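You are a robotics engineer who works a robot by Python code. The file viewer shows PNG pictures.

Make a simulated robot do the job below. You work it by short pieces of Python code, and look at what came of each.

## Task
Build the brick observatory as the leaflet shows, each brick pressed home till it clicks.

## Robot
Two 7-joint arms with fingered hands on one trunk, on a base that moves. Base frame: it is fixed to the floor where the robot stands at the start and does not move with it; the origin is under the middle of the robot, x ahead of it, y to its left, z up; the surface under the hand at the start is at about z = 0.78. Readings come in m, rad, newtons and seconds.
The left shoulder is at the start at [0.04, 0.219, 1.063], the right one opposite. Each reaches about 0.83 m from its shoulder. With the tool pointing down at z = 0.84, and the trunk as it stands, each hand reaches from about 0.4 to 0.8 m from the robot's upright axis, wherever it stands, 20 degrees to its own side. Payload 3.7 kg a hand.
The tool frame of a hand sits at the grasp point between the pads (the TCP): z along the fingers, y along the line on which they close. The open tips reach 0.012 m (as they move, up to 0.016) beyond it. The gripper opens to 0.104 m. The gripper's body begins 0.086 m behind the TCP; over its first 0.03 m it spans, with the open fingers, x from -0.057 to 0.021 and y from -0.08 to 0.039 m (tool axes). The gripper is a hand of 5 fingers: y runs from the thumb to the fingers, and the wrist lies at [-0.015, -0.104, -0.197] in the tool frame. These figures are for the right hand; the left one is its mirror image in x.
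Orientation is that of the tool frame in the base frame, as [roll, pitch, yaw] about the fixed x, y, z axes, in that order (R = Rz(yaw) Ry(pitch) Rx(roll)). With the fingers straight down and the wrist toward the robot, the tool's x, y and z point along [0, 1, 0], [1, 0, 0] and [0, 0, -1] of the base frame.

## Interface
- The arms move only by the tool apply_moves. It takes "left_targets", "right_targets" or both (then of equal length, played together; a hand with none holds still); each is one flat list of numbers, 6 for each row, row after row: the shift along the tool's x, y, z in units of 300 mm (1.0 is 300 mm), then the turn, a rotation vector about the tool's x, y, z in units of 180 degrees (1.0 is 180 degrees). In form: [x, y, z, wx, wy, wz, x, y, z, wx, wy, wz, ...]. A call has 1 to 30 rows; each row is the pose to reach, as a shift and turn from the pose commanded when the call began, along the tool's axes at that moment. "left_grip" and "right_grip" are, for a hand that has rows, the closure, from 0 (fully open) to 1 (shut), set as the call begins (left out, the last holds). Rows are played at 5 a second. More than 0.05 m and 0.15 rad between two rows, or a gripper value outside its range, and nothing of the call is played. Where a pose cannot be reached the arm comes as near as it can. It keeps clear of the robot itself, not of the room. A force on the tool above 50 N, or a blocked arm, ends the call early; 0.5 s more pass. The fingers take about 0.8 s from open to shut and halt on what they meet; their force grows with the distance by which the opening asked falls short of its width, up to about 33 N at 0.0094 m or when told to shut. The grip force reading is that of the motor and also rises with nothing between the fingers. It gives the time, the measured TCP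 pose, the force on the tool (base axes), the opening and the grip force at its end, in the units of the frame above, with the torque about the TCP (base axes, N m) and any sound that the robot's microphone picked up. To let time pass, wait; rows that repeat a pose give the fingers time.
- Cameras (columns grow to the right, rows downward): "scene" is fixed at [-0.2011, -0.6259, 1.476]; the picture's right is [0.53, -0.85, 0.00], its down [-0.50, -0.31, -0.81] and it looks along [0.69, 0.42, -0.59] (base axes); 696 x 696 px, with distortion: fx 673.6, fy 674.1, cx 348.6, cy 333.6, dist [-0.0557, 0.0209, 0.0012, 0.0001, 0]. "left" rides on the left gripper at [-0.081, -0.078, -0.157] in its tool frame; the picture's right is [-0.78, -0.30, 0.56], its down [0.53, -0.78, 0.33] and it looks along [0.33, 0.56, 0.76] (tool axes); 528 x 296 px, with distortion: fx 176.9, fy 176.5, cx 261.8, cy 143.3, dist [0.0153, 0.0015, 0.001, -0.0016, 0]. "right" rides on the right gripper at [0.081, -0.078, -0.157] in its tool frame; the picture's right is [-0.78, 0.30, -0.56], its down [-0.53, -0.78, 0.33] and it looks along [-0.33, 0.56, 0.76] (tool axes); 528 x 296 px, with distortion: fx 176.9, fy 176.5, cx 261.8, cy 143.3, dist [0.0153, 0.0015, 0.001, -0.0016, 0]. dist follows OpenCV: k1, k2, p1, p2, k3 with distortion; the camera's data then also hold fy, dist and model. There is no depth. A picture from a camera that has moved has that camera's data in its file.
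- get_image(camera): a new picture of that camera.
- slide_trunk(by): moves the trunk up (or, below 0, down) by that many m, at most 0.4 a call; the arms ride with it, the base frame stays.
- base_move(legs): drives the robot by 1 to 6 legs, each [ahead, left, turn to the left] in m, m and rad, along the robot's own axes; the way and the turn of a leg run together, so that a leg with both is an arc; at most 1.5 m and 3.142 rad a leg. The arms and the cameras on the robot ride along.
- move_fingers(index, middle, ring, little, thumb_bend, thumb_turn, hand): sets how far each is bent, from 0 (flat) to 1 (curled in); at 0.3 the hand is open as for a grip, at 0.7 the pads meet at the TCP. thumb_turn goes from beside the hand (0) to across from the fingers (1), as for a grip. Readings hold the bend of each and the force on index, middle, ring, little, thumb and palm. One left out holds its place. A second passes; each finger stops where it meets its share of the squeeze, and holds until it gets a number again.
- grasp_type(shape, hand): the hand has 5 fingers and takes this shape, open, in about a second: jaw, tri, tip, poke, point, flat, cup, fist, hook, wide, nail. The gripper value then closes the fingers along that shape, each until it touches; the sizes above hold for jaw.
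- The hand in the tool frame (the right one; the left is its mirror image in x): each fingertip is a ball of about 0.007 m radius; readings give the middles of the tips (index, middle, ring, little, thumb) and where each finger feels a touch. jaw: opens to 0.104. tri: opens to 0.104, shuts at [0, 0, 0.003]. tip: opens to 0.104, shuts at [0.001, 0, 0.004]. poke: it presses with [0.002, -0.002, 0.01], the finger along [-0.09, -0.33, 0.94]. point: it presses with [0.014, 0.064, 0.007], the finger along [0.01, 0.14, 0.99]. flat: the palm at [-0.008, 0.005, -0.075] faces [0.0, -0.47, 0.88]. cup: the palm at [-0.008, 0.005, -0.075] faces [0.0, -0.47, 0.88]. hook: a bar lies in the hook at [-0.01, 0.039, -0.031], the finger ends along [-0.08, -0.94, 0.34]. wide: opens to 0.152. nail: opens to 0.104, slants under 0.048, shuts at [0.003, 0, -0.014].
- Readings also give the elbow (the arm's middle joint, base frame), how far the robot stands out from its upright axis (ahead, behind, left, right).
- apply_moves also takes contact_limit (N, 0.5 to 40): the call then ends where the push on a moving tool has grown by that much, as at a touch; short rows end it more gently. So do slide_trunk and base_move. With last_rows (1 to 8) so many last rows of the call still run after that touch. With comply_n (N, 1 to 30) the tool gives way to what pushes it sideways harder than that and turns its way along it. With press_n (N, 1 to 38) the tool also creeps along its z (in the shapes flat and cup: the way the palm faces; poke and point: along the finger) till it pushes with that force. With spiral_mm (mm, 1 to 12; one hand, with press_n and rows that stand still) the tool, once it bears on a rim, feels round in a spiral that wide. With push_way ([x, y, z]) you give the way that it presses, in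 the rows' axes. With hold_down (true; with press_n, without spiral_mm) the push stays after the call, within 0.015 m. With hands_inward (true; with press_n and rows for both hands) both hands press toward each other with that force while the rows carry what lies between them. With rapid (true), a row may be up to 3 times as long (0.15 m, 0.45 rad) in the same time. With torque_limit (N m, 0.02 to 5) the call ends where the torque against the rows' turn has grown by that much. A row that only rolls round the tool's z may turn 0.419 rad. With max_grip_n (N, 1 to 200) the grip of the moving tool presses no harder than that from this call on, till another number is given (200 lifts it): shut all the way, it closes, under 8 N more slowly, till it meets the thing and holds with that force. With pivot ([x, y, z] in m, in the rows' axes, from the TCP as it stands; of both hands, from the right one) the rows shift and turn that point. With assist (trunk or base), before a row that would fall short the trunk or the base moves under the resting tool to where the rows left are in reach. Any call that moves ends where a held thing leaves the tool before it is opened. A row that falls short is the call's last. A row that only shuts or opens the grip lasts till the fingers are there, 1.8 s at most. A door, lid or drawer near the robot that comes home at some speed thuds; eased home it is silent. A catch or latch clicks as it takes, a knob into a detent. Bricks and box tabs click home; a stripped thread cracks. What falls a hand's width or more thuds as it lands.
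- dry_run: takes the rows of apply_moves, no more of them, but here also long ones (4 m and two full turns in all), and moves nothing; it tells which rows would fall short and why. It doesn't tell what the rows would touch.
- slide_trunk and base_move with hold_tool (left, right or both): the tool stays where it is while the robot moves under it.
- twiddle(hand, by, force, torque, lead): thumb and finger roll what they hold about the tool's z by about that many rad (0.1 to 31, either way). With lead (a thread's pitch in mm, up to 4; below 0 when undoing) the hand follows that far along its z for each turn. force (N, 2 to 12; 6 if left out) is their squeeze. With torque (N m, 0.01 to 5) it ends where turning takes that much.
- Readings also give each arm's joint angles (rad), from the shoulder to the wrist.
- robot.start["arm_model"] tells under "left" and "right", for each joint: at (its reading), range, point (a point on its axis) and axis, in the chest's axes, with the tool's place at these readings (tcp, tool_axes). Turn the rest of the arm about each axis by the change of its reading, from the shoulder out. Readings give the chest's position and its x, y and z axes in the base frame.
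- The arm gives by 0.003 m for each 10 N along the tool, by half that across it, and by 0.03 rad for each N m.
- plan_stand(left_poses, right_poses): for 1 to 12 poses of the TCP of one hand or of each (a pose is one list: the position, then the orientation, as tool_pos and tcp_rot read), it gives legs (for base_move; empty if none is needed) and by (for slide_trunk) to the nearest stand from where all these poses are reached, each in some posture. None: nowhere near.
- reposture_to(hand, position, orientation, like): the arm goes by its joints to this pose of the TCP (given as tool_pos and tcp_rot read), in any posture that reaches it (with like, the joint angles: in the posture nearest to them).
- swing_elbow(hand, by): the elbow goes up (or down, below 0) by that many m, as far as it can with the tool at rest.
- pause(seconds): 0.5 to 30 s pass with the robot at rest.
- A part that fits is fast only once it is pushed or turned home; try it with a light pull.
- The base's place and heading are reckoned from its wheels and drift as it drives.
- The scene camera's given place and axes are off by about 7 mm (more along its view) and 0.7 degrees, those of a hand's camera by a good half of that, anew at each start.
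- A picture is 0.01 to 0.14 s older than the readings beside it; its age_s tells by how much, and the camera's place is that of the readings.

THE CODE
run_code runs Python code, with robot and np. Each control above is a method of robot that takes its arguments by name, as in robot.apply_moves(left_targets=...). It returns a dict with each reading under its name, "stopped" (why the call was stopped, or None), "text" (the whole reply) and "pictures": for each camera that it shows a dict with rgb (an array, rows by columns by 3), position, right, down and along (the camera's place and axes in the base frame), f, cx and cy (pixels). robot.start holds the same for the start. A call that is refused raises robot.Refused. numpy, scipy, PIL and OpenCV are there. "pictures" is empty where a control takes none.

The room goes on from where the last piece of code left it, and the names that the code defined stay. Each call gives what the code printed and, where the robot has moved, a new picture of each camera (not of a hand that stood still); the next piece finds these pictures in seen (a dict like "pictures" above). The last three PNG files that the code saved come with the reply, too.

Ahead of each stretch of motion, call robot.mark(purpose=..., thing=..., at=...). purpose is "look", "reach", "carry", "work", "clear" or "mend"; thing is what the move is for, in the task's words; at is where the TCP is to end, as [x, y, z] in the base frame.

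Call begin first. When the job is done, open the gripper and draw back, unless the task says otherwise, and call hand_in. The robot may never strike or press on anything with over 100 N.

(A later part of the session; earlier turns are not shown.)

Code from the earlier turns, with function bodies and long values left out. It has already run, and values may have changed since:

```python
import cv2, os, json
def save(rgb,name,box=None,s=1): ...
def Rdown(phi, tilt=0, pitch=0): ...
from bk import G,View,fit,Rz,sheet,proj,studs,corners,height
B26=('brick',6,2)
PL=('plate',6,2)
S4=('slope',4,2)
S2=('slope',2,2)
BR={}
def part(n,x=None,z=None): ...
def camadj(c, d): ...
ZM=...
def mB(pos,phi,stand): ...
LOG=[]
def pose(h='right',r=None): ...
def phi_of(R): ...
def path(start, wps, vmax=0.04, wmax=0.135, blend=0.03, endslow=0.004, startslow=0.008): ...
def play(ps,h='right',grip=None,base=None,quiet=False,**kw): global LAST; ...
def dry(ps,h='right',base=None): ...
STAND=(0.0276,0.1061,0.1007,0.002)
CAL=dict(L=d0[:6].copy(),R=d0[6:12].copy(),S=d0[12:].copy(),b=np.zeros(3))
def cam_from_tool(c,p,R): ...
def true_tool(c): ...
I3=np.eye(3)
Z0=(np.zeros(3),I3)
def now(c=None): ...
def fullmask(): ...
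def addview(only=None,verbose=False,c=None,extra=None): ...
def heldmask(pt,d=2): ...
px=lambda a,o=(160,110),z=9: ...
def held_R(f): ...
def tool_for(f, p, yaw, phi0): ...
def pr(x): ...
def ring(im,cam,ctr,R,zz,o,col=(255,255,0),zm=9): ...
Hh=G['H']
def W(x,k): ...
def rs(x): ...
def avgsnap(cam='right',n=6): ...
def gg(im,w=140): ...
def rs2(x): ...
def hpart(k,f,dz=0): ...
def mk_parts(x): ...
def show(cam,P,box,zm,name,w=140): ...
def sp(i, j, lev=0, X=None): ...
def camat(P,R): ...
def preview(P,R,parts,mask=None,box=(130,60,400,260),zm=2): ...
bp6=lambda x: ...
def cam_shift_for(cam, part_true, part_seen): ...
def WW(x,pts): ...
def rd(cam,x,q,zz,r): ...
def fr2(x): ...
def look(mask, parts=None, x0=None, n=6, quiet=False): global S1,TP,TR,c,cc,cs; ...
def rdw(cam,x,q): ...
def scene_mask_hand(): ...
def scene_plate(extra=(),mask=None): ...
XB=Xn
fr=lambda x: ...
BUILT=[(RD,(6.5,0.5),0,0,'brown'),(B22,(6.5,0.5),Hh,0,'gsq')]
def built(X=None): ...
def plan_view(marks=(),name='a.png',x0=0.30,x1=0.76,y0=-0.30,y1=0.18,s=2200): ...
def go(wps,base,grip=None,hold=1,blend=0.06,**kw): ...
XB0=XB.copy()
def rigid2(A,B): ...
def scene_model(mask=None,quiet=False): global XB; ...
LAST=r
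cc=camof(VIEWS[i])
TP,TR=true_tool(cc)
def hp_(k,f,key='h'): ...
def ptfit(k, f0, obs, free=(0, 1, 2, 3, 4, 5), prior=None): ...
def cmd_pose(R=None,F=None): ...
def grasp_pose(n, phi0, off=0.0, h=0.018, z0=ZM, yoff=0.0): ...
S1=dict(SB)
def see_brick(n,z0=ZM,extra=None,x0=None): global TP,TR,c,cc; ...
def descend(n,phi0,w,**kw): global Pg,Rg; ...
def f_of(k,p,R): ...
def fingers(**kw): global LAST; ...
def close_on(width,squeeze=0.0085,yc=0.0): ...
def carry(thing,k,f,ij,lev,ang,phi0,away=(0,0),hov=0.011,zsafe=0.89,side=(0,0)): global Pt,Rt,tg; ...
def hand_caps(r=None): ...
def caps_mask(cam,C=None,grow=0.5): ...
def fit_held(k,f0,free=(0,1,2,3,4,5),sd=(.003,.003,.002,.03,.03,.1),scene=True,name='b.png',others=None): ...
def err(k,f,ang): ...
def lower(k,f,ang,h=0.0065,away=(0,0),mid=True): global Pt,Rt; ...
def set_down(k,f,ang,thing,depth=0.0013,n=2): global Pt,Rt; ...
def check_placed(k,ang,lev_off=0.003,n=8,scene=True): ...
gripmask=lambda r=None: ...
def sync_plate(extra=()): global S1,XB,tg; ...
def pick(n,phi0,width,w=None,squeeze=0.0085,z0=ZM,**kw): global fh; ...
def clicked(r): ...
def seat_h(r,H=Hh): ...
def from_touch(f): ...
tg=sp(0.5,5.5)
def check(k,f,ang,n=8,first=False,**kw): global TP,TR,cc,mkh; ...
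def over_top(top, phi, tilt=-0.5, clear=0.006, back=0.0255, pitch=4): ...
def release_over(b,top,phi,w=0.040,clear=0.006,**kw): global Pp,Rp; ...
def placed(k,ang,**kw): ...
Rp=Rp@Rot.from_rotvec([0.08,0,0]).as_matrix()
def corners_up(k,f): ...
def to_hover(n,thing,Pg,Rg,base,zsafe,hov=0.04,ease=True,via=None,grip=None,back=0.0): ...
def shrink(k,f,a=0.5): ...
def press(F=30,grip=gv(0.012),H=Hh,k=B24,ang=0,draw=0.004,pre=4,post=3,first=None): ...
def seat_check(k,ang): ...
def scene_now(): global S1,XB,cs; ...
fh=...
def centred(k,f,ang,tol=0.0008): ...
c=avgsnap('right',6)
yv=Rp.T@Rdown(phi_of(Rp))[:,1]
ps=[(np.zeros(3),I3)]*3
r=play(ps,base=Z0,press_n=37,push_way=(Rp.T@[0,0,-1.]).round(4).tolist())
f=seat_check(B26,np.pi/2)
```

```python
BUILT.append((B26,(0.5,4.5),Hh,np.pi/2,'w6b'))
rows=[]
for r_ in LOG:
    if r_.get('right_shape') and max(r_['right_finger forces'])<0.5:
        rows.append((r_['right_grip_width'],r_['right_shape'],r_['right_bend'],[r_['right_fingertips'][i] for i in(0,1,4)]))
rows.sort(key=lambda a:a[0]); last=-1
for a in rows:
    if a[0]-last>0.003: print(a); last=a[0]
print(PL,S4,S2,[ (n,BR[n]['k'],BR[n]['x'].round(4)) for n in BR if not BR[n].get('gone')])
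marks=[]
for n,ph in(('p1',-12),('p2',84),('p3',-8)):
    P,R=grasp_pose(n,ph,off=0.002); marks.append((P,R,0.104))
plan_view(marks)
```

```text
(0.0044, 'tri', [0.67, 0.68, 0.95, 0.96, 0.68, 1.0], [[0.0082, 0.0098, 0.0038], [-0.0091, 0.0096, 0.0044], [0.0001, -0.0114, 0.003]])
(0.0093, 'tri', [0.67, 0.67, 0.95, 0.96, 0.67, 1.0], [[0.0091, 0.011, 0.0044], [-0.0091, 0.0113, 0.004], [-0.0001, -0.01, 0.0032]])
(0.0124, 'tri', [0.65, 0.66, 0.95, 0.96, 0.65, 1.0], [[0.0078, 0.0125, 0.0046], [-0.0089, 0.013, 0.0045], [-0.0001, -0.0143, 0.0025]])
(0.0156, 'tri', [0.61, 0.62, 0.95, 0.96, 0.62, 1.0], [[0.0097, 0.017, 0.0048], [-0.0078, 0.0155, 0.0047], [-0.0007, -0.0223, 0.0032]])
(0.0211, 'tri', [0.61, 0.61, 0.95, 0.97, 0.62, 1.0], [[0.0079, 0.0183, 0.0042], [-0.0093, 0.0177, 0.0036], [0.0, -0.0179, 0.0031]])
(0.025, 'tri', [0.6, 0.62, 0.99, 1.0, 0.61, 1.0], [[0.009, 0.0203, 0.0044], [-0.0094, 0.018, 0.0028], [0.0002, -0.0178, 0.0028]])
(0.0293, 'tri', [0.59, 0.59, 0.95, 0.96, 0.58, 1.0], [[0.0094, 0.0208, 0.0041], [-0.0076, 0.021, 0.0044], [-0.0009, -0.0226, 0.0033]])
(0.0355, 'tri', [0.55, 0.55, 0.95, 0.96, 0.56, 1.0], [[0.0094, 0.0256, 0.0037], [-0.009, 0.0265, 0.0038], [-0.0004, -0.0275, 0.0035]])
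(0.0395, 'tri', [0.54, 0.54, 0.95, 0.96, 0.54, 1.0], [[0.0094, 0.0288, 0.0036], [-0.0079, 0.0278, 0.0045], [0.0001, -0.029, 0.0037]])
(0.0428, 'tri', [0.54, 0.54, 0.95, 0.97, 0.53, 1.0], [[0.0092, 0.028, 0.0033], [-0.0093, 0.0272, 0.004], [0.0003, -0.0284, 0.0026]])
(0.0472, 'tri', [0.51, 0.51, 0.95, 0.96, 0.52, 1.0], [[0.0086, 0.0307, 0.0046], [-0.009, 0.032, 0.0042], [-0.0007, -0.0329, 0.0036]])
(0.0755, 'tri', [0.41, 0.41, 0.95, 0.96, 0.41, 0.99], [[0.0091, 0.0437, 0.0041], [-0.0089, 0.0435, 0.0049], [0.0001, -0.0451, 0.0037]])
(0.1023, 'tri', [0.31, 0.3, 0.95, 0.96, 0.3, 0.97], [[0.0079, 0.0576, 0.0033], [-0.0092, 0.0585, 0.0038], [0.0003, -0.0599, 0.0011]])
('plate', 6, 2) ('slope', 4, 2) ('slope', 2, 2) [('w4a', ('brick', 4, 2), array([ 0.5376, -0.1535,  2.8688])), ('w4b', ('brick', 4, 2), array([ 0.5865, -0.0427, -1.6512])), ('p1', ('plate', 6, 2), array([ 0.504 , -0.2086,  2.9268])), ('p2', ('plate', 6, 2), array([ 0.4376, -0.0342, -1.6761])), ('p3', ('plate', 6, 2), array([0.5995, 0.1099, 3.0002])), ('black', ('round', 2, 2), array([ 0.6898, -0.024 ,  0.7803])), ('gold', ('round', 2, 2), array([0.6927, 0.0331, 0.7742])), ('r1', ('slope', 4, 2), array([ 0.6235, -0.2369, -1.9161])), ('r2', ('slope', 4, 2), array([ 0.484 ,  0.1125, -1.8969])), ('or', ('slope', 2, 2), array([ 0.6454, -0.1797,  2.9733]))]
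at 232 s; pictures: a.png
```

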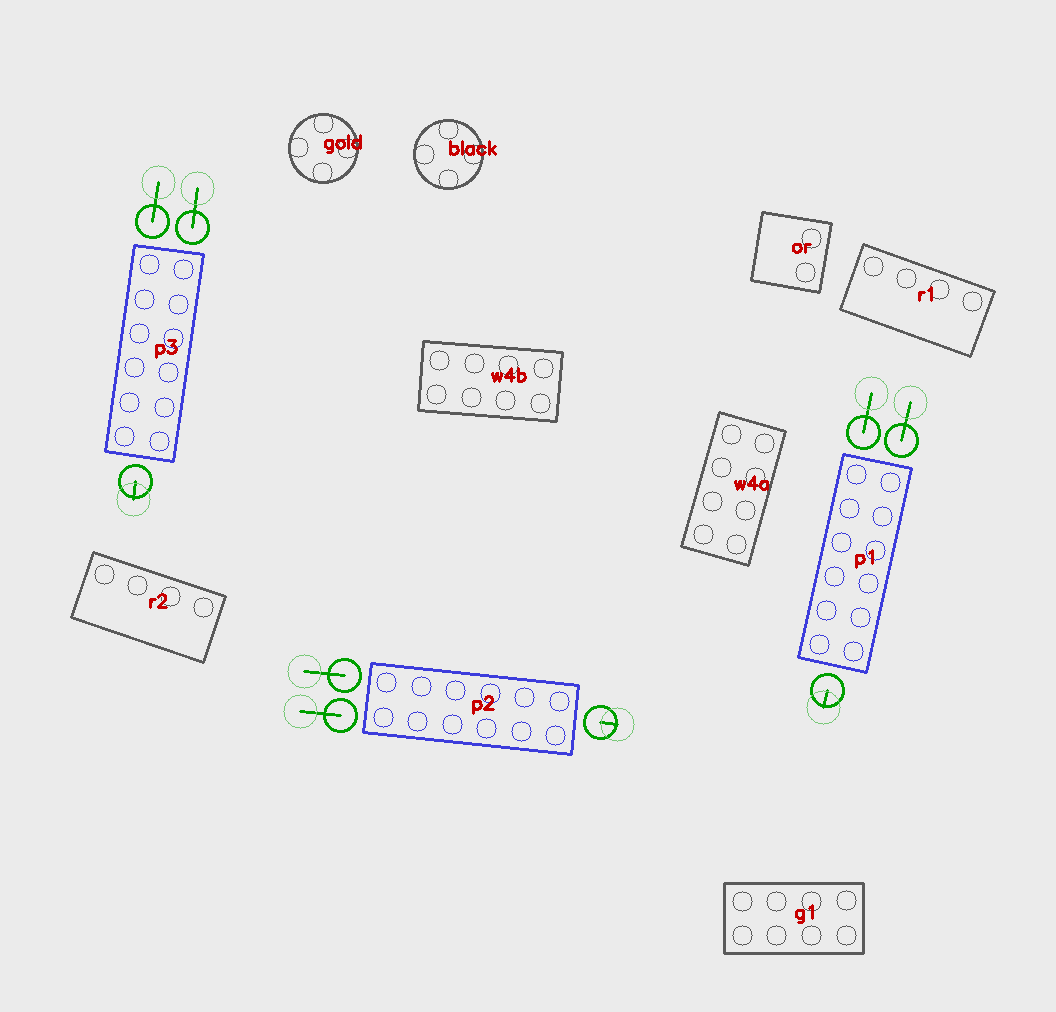

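```python
def leave_to(n,thing,Pg,Rg,zsafe,grip,back=0.0,hov=0.04,via=None,Rb=None):
    # ease off a press with the fingers as they are, then open on the way to the next piece
    base=cmd_pose(Rp if Rb is None else Rb); p0=base[0]; yv=Rdown(phi_of(base[1]))[:,1]; dz=TP[2]-p0[2]
    pre=[(p0+[0,0,z_]-y_*back*yv,base[1]) for z_,y_ in((0.38*dz,0.4),(0.76*dz,0.8),(dz+0.005,1),(dz+0.016,1))]
    st=pre[-1]; d=Pg[:2]-p0[:2]; u=d/np.linalg.norm(d)
    w=[(np.r_[st[0][:2],max(st[0][2]+0.02,zsafe)],base[1])]+([] if via is None else via)+[(np.r_[Pg[:2]-0.03*u,max(0.885,Pg[2]+hov+0.03)],Rg),(Pg+[0,0,hov],Rg)]
    ps=path(st,w,blend=0.05,startslow=0.012); t=dry(pre+ps,base=base)
    if 'every row is in reach' not in t: print('NOT MOVED:',t); return None
    robot.mark(purpose='clear',thing='brick just pressed home',at=st[0].tolist())
    r=play(pre,base=base)
    if r['stopped']: return r
    robot.mark(purpose='reach',thing=thing,at=Pg.tolist())
    print(len(ps),'rows'); return play(ps+[ps[-1]],base=st,grip=grip)
def plate_grasp(n,phi0,h=0.0105,pitch=-1.0):
    x=BR[n]['x']; a=np.degrees(x[2]); phi=phi0+((a-phi0+90)%180-90); R=Rdown(phi,pitch=pitch)
    return np.r_[x[:2],ZM+h]-Rdown(phi)@[0,-0.0007,0],R
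Pg,Rg=plate_grasp('p1',-12); print(Pg,phi_of(Rg))
r=leave_to('p1','first blue 2x6 plate',Pg,Rg,0.895,0.0,back=0.003)
scene_now(); x=see_brick('p1'); BR['p1']['x']=x; print(LAST['right_fingertips'])
```

```text
[ 0.5046 -0.2087  0.7965] -12.30918970909056
t=233.3 stop=None pos=[ 0.4607 -0.5572  0.8483] phi=12.22 tilt=[-0.09 -2.58] F=[0.0, 0.0, 0.5] T=[0.01, 0.01, -0.02] w=0.0115 gf=0.1 ff=[0.0, 0.0, 0.0, 0.0, 0.0, 0.0] q=[1.337, 1.656, -1.429, 1.047, 2.087, -1.012, -0.885] el=[0.1124, -0.4237, 1.0683]
    right joints allow a turn about the tool's z of : [2.967, -0.524]
14 rows
t=237.4 stop=None pos=[ 0.5021 -0.2101  0.8286] phi=-12.14 tilt=[-1.07  0.11] F=[-0.6, -0.7, -0.3] T=[-0.03, 0.0, 0.02] w=0.1022 gf=0.1 ff=[0.0, 0.1, 0.0, 0.0, 0.1, 0.1] q=[1.234, 1.414, -1.34, 2.176, 0.859, -1.225, 1.199] el=[0.1866, -0.4105, 1.0426]
    right joints allow a turn about the tool's z of : [1.92, -3.84]
coarse 0.006 -0.003
scene: plate moved by [ 3.11 -0.53  3.75] cost 0.566 11464 -> total from start [ 19.6 -35.3   0.2]
p1 moved [-0.49 -0.01  0.25  0.57] cost 0.211 n 2877 tool [ 0.5017 -0.21    0.8289] -12.16
[[0.0092, 0.0589, 0.0032], [-0.0076, 0.0588, 0.0042], [-0.0255, -0.0068, -0.0557], [-0.0374, -0.0078, -0.0619], [0.0001, -0.0602, 0.0013]]
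at 237 s; pictures: scene, right, left, c.png, a.png
```

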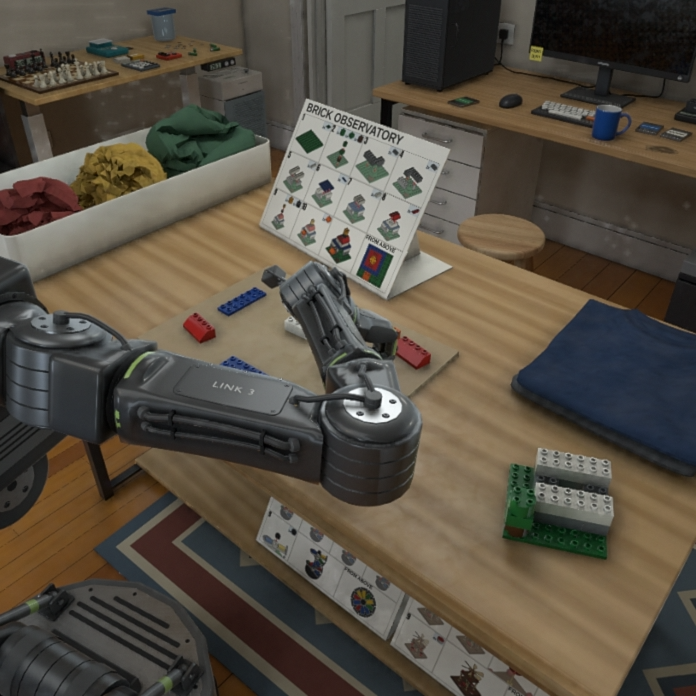

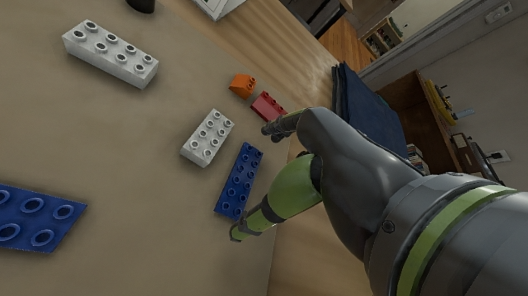

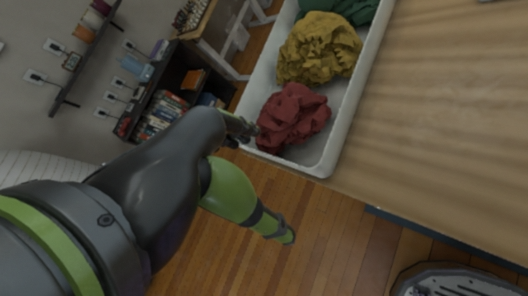

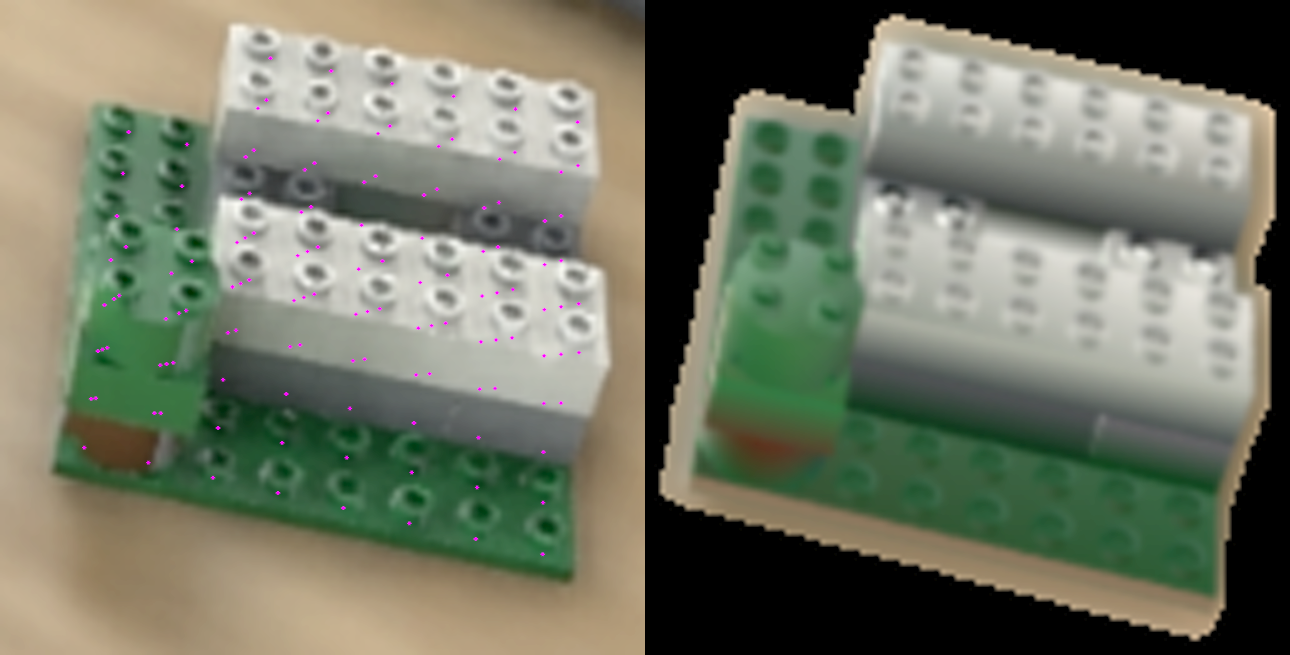

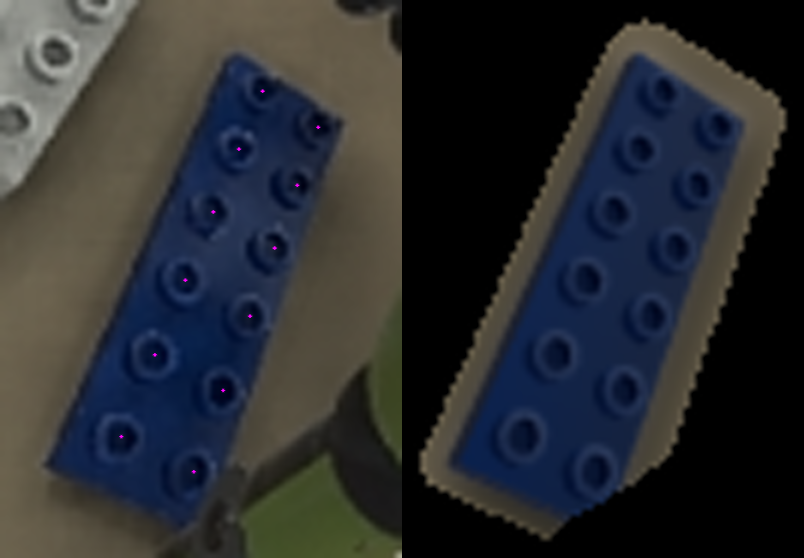

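```python
XBold=np.array([0.4263+0.0015,-0.5491+0.0004,0.2097-0.005,0.7809])
v=View(S1,built(),14,S=2); best=[]
for dx in np.arange(-0.004,0.017,0.003):
    for dy in np.arange(-0.006,0.011,0.003):
        for da in(-0.06,-0.03,0):
            X=XB+[dx,dy,da,0]; v.keys=None; best.append((v.solve(v.basis(built(X)))[-1],dx,dy,da))
best.sort(); print(best[:3]); _,dx,dy,da=best[0]; XB=XB+[dx,dy,da,0]
v=scene_model(); v=scene_model(); v.keys=None; save(gg(v.show(built(),5),190),'c.png'); print(XB,(XB-XBold)*[1000,1000,57.3,1], XB0)
```

```text
[(0.4601297676059085, np.float64(0.008), np.float64(0.003000000000000001), 0), (0.47932020643524836, np.float64(0.005000000000000001), np.float64(0.003000000000000001), 0), (0.49126547199349857, np.float64(0.008), np.float64(0.0), 0)]
scene: plate moved by [-1.22 -0.36  1.69] cost 0.34 11463 -> total from start [ 26.4 -32.7   1.9]
scene: plate moved by [ 0. -0.  0.] cost 0.341 11411 -> total from start [ 26.4 -32.7   1.9]
[ 0.4437 -0.5496  0.2999  0.7809] [15.9179 -0.8959  5.4545  0.    ] [ 0.4173 -0.5169  0.267   0.7809]
at 237 s; pictures: c.png
```

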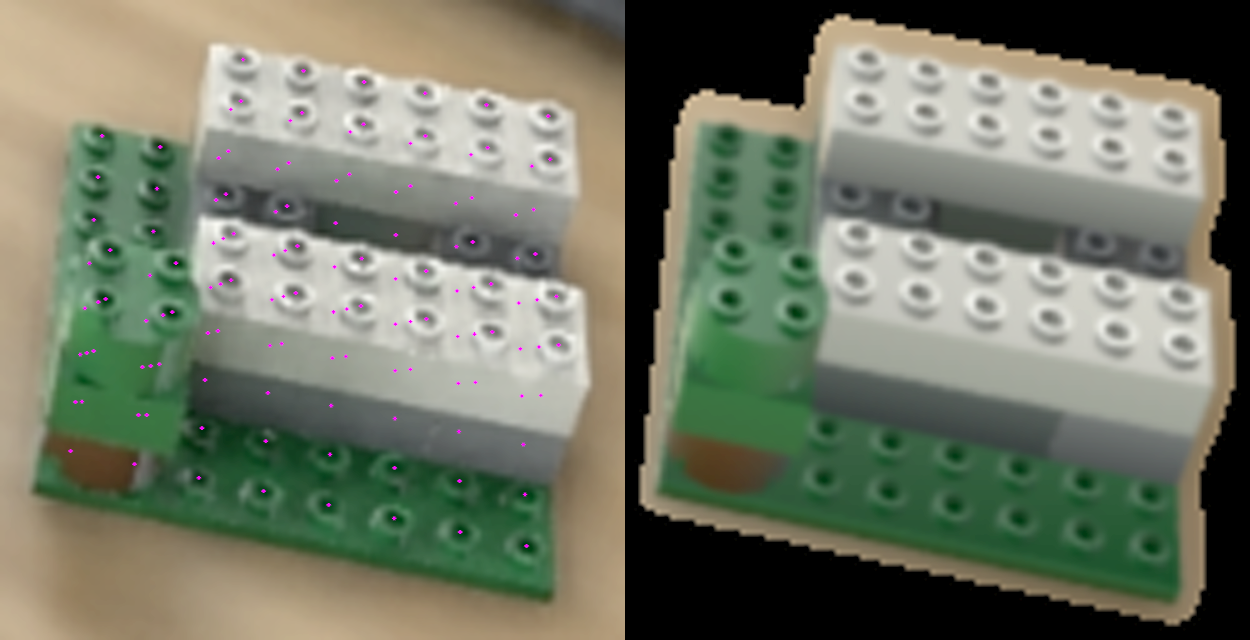

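```python
for ij in((2.5,2.5),(2.5,4.5),(2.5,6.5)): print(ij,sp(*ij,2*Hh),round(mB(sp(*ij,2*Hh)+[0,0,0.011],np.degrees(XB[2]),STAND),3),round(mB(sp(*ij,2*Hh)+[0,0,0.07],np.degrees(XB[2]),STAND),3))
Pg,Rg=plate_grasp('p1',-12,h=0.011)
r=go([(Pg+[0,0,0.02],Rg),(Pg,Rg)],(TP,TR),blend=0.012,startslow=0.006,endslow=0.003)
x=see_brick('p1'); fh=f_of(*part('p1',x)[:3]); print('in tool',fh.round(4), 'TCP over mat',TP[2]-ZM,r['right_fingertips'])
```

```text
(2.5, 2.5) [ 0.4541 -0.5299  0.8251] 0.474 0.475
(2.5, 4.5) [ 0.4635 -0.56    0.8251] 0.325 0.326
(2.5, 6.5) [ 0.4728 -0.5902  0.8251] 0.084 0.086
3 rows
t=238.3 stop=None pos=[ 0.5029 -0.2067  0.7992] phi=-12.08 tilt=[-1.18  0.23] F=[-0.1, 0.8, 1.8] T=[-0.05, -0.09, 0.03] w=0.1023 gf=0.0 ff=[0.0, 1.4, 0.0, 0.0, 0.2, 0.0] q=[1.168, 1.391, -1.374, 2.152, 0.77, -1.168, 1.251] el=[0.1926, -0.4043, 1.0341]
    right_touch : [None, [-0.0123, 0.0616, 0.0101], None, None, None]
    right joints allow a turn about the tool's z of : [1.92, -3.84]
p1 moved [-0.34  0.68  0.16  0.69] cost 0.288 n 2746 tool [ 0.5033 -0.2072  0.7988] -12.1
in tool [-0.0007 -0.0003  0.0128  0.0205 -0.0036 -1.5742] TCP over mat 0.01277758091892911 [[0.0092, 0.0589, 0.0032], [-0.0076, 0.0588, 0.0042], [-0.0255, -0.0068, -0.0557], [-0.0374, -0.0078, -0.0619], [0.0001, -0.0602, 0.0013]]
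at 238 s; pictures: scene, right, a.png
```

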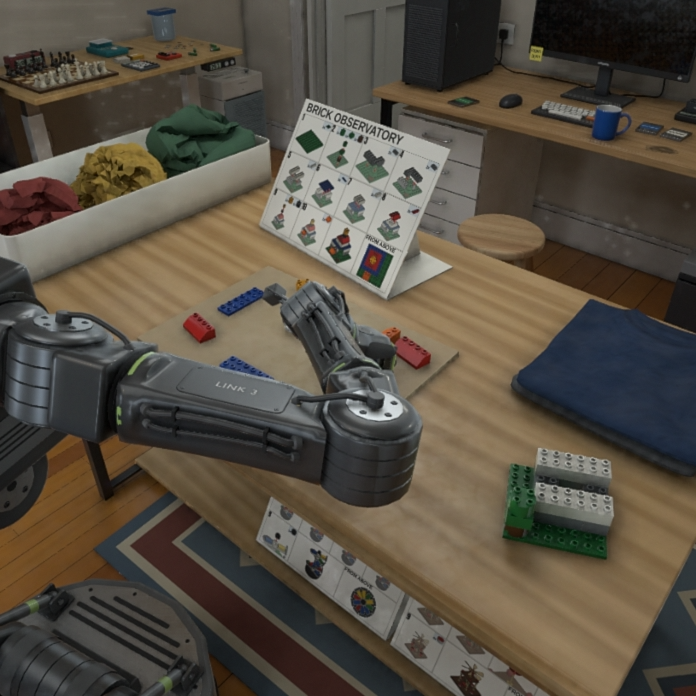

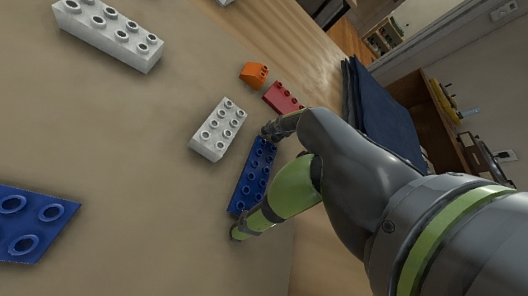

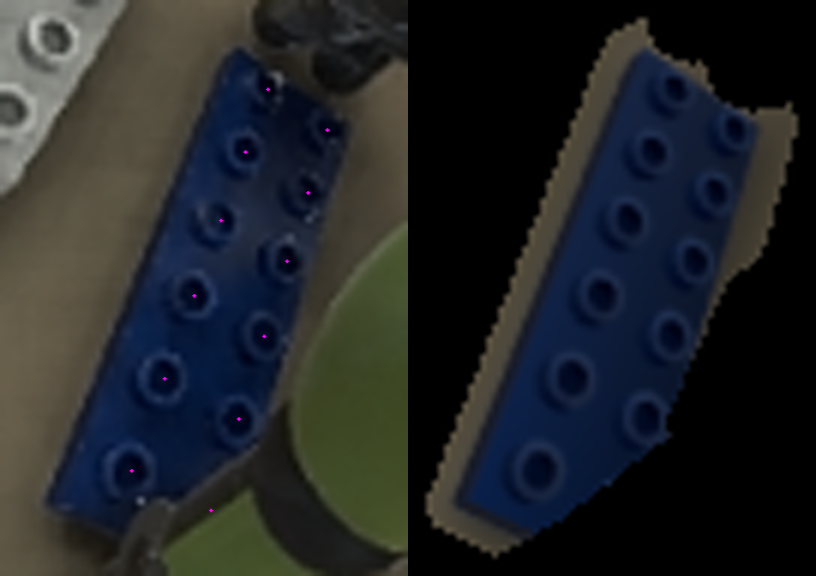

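```python
m=fullmask()
x=np.r_[BR['p1']['x'],ZM]
for rep in range(3):
    v=View(cc,[part('p1',x[:3],x[3])],4,mask=m); x,sd,cost=fit([v],lambda x:[[part('p1',x[:3],x[3])]],x,[.0007,.0007,.02,.0007])
print(x,sd,cost,'in tool',f_of(*part('p1',x[:3],x[3])[:3]).round(4))
hp0=G['hp']
for hp in(0.0055,0.0063,0.0072,0.008,0.0095):
    G['hp']=hp; x1=x.copy(); x1[3]=x[3]+hp0-hp
    v.keys=None; x1,sd,cost=fit([v],lambda x:[[part('p1',x[:3],x[3])]],x1,[.0007,.0007,.02,.0007]); print(hp,x1.round(4),round(cost,4))
G['hp']=hp0
n='w4a'; xx=np.r_[BR[n]['x'],ZM]
for rep in range(3):
    v2=View(cc,[part(n,xx[:3],xx[3])],4,mask=m); xx,sd,cost=fit([v2],lambda x:[[part(n,x[:3],x[3])]],xx,[.0007,.0007,.02,.0007])
print(n,xx,BR[n]['x'],sd,cost)
save(cv2.resize(gg(c['rgb'],110)[105:260,190:330],None,fx=7,fy=7,interpolation=cv2.INTER_CUBIC),'a.png')
```

```text
[ 0.5025 -0.2069  2.9338  0.7885] [0.0001 0.0001 0.0011 0.0001] 0.2789149198475185 in tool [ 0.0001 -0.001   0.0103  0.0205 -0.0036 -1.5741]
0.0055 [ 0.5025 -0.2068  2.9335  0.7893] 0.2748
0.0063 [ 0.5025 -0.2069  2.9338  0.7885] 0.279
0.0072 [ 0.5025 -0.2064  2.9342  0.7879] 0.2834
0.008 [ 0.5024 -0.2062  2.9347  0.7874] 0.2817
0.0095 [ 0.5024 -0.2064  2.9348  0.7858] 0.2809
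w4a [ 0.536  -0.153   2.8618  0.7883] [ 0.5376 -0.1535  2.8688] [0.     0.     0.0007 0.0001] 0.2789348454992078
at 238 s; pictures: a.png
```

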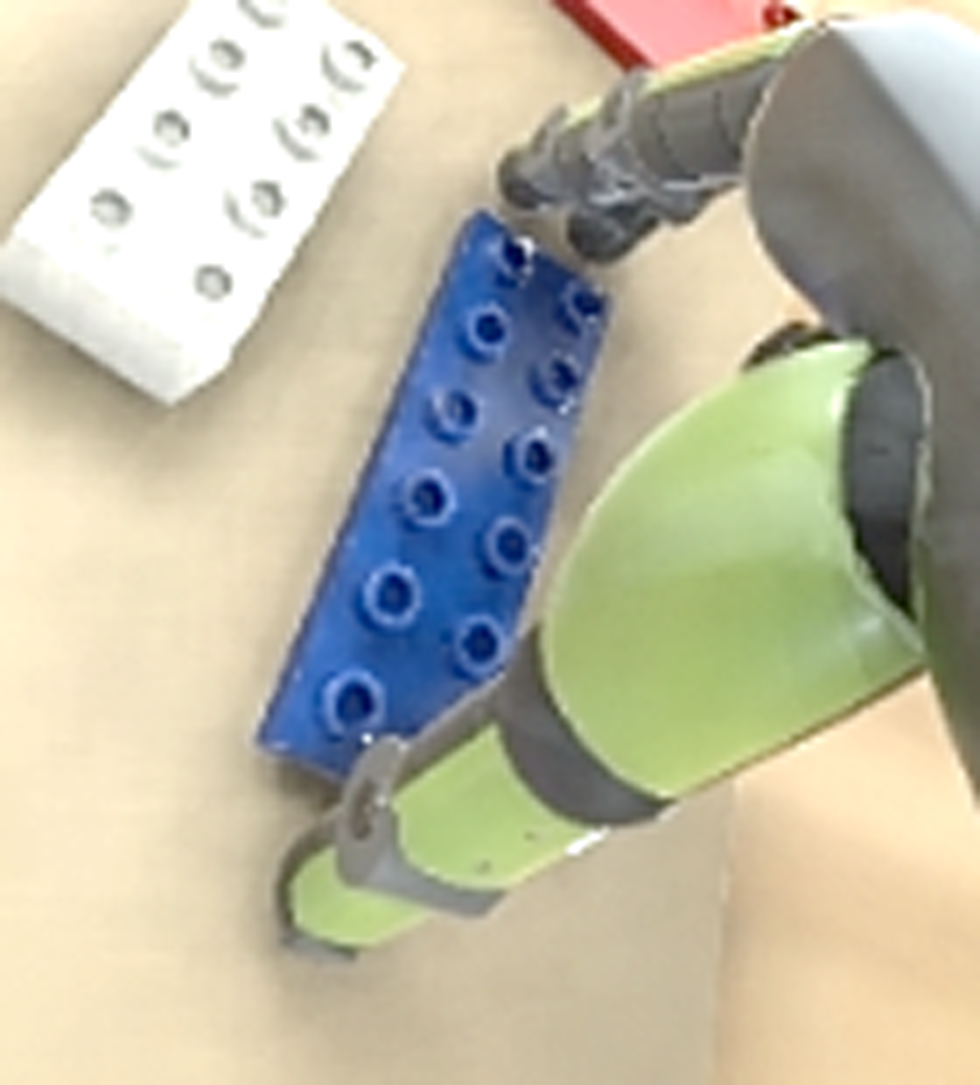

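```python
fh=f_of(*part('p1',x[:3],x[3])[:3])
r=close_on(0.0947,0.0075,yc=-0.001)
c=avgsnap(); Pn,Rn=now(c); cc=camadj(cam_from_tool(c,Pn,Rn),CAL['R']); cc['sig']=0.5; TP,TR=true_tool(cc)
f=fit_held(PL,fh,scene=False,others=[]); print(f)
save(cv2.resize(gg(c['rgb'],110)[105:260,190:330],None,fx=7,fy=7,interpolation=cv2.INTER_CUBIC),'a.png')
```

```text
t=239.6 stop=None pos=[ 0.5029 -0.2064  0.7994] phi=-12.14 tilt=[-1.07  0.23] F=[-0.3, 0.0, 3.6] T=[-0.01, 0.03, 0.0] w=0.098 gf=3.2 ff=[0.0, 2.6, 0.0, 0.0, 3.7, 0.1] q=[1.169, 1.391, -1.372, 2.152, 0.775, -1.169, 1.246] el=[0.191, -0.4082, 1.0367]
    left_mean force : [-0.13, 0.15, -0.14]
    right_mean force : [-0.59, 0.08, 2.91]
    right_touch : [None, [-0.0112, 0.0527, 0.008], None, None, [0.0015, -0.0479, 0.0068]]
     [0.28, 0.33, 0.95, 0.96, 0.35, 0.97] [[0.0068, 0.0604, 0.0017], [-0.0114, 0.0559, 0.0041], [0.0016, -0.051, 0.0036]]
held [ 0.8  1.3 11.1] [ 0.018  0.018 -1.545] sd [0.1 0.1 0.2 2.8 4.2 1.6] cost 0.399 [2819]
[ 0.0008  0.0013  0.0111  0.0183  0.0176 -1.5455]
at 240 s; pictures: scene, right, b.png, a.png
```

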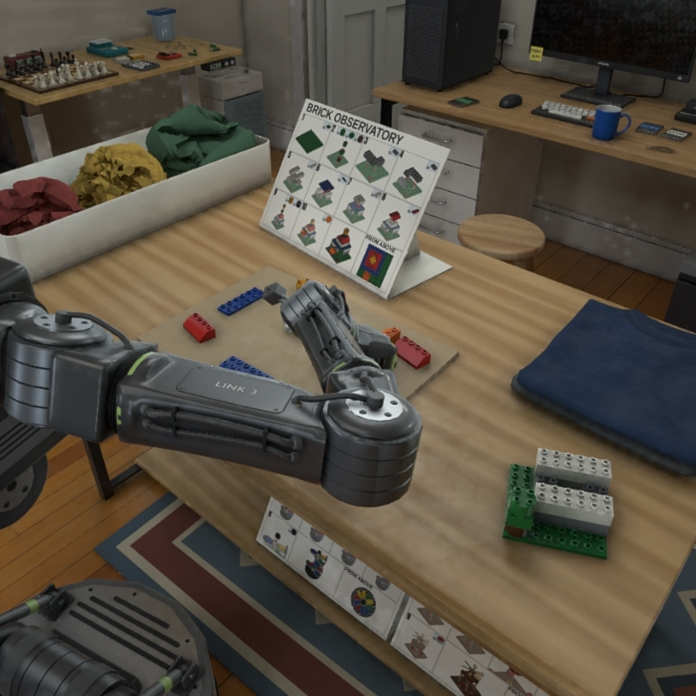

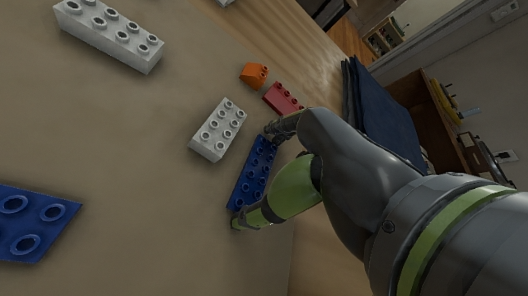

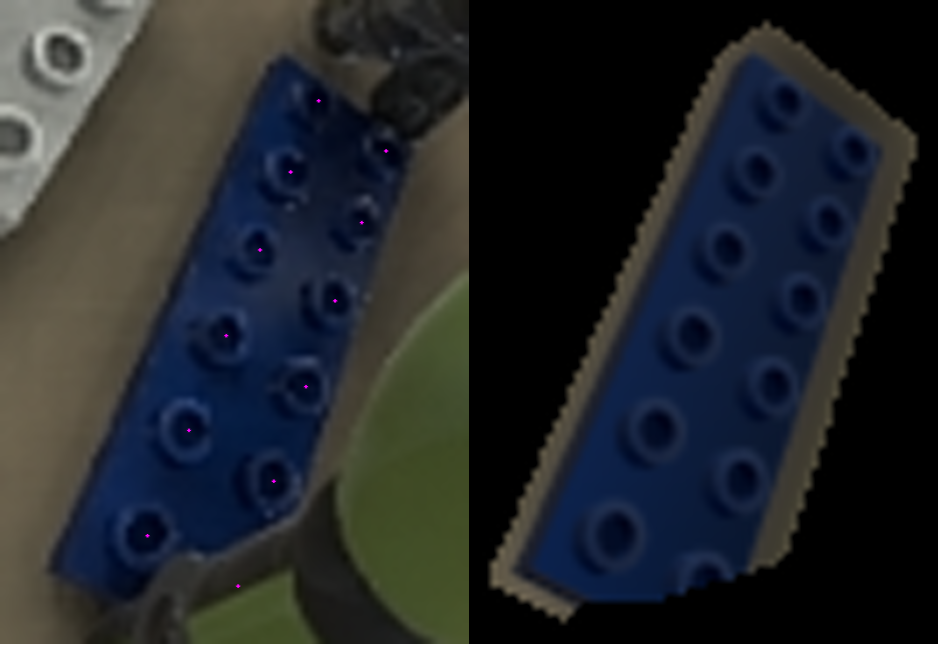

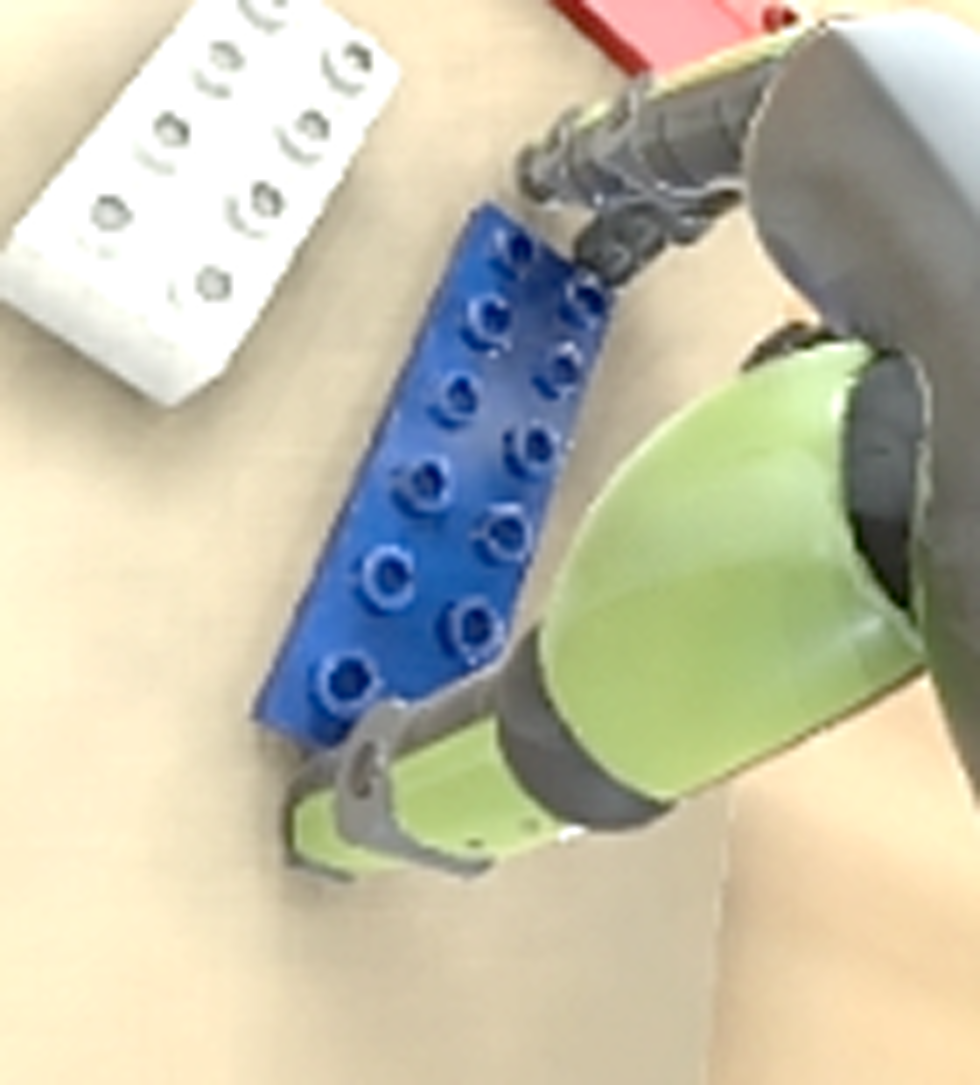

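```python
r=fingers(index=0.372)
c=avgsnap(); Pn,Rn=now(c); cc=camadj(cam_from_tool(c,Pn,Rn),CAL['R']); cc['sig']=0.5; TP,TR=true_tool(cc)
f=fit_held(PL,f,scene=False,others=[]); print(f)
save(cv2.resize(gg(c['rgb'],110)[105:260,190:330],None,fx=7,fy=7,interpolation=cv2.INTER_CUBIC),'a.png')
```

```text
t=240.9 stop=None pos=[ 0.5029 -0.2065  0.7993] phi=-12.14 tilt=[-1.18  0.06] F=[0.3, -1.4, 4.2] T=[-0.02, 0.06, 0.03] w=0.099 gf=3.2 ff=[0.0, 2.7, 0.0, 0.0, 3.8, 0.0] q=[1.169, 1.391, -1.372, 2.152, 0.771, -1.169, 1.248] el=[0.1938, -0.4076, 1.0349]
    left_mean force : [0.03, 0.06, -0.01]
    right_mean force : [0.78, 0.17, 3.07]
    right_touch : [None, [-0.0103, 0.0525, 0.0086], None, None, [0.0024, -0.05, 0.0062]]
     [0.28, 0.33, 0.95, 0.96, 0.36, 0.97] [[0.0053, 0.0618, 0.0013], [-0.011, 0.0545, 0.0043], [0.002, -0.052, 0.0031]]
held [ 0.4  1.  11.6] [ 0.014  0.012 -1.547] sd [0.1 0.1 0.2 2.8 4.  1.6] cost 0.391 [2834]
[ 0.0004  0.001   0.0116  0.0141  0.0119 -1.5468]
at 241 s; pictures: scene, b.png, a.png
```

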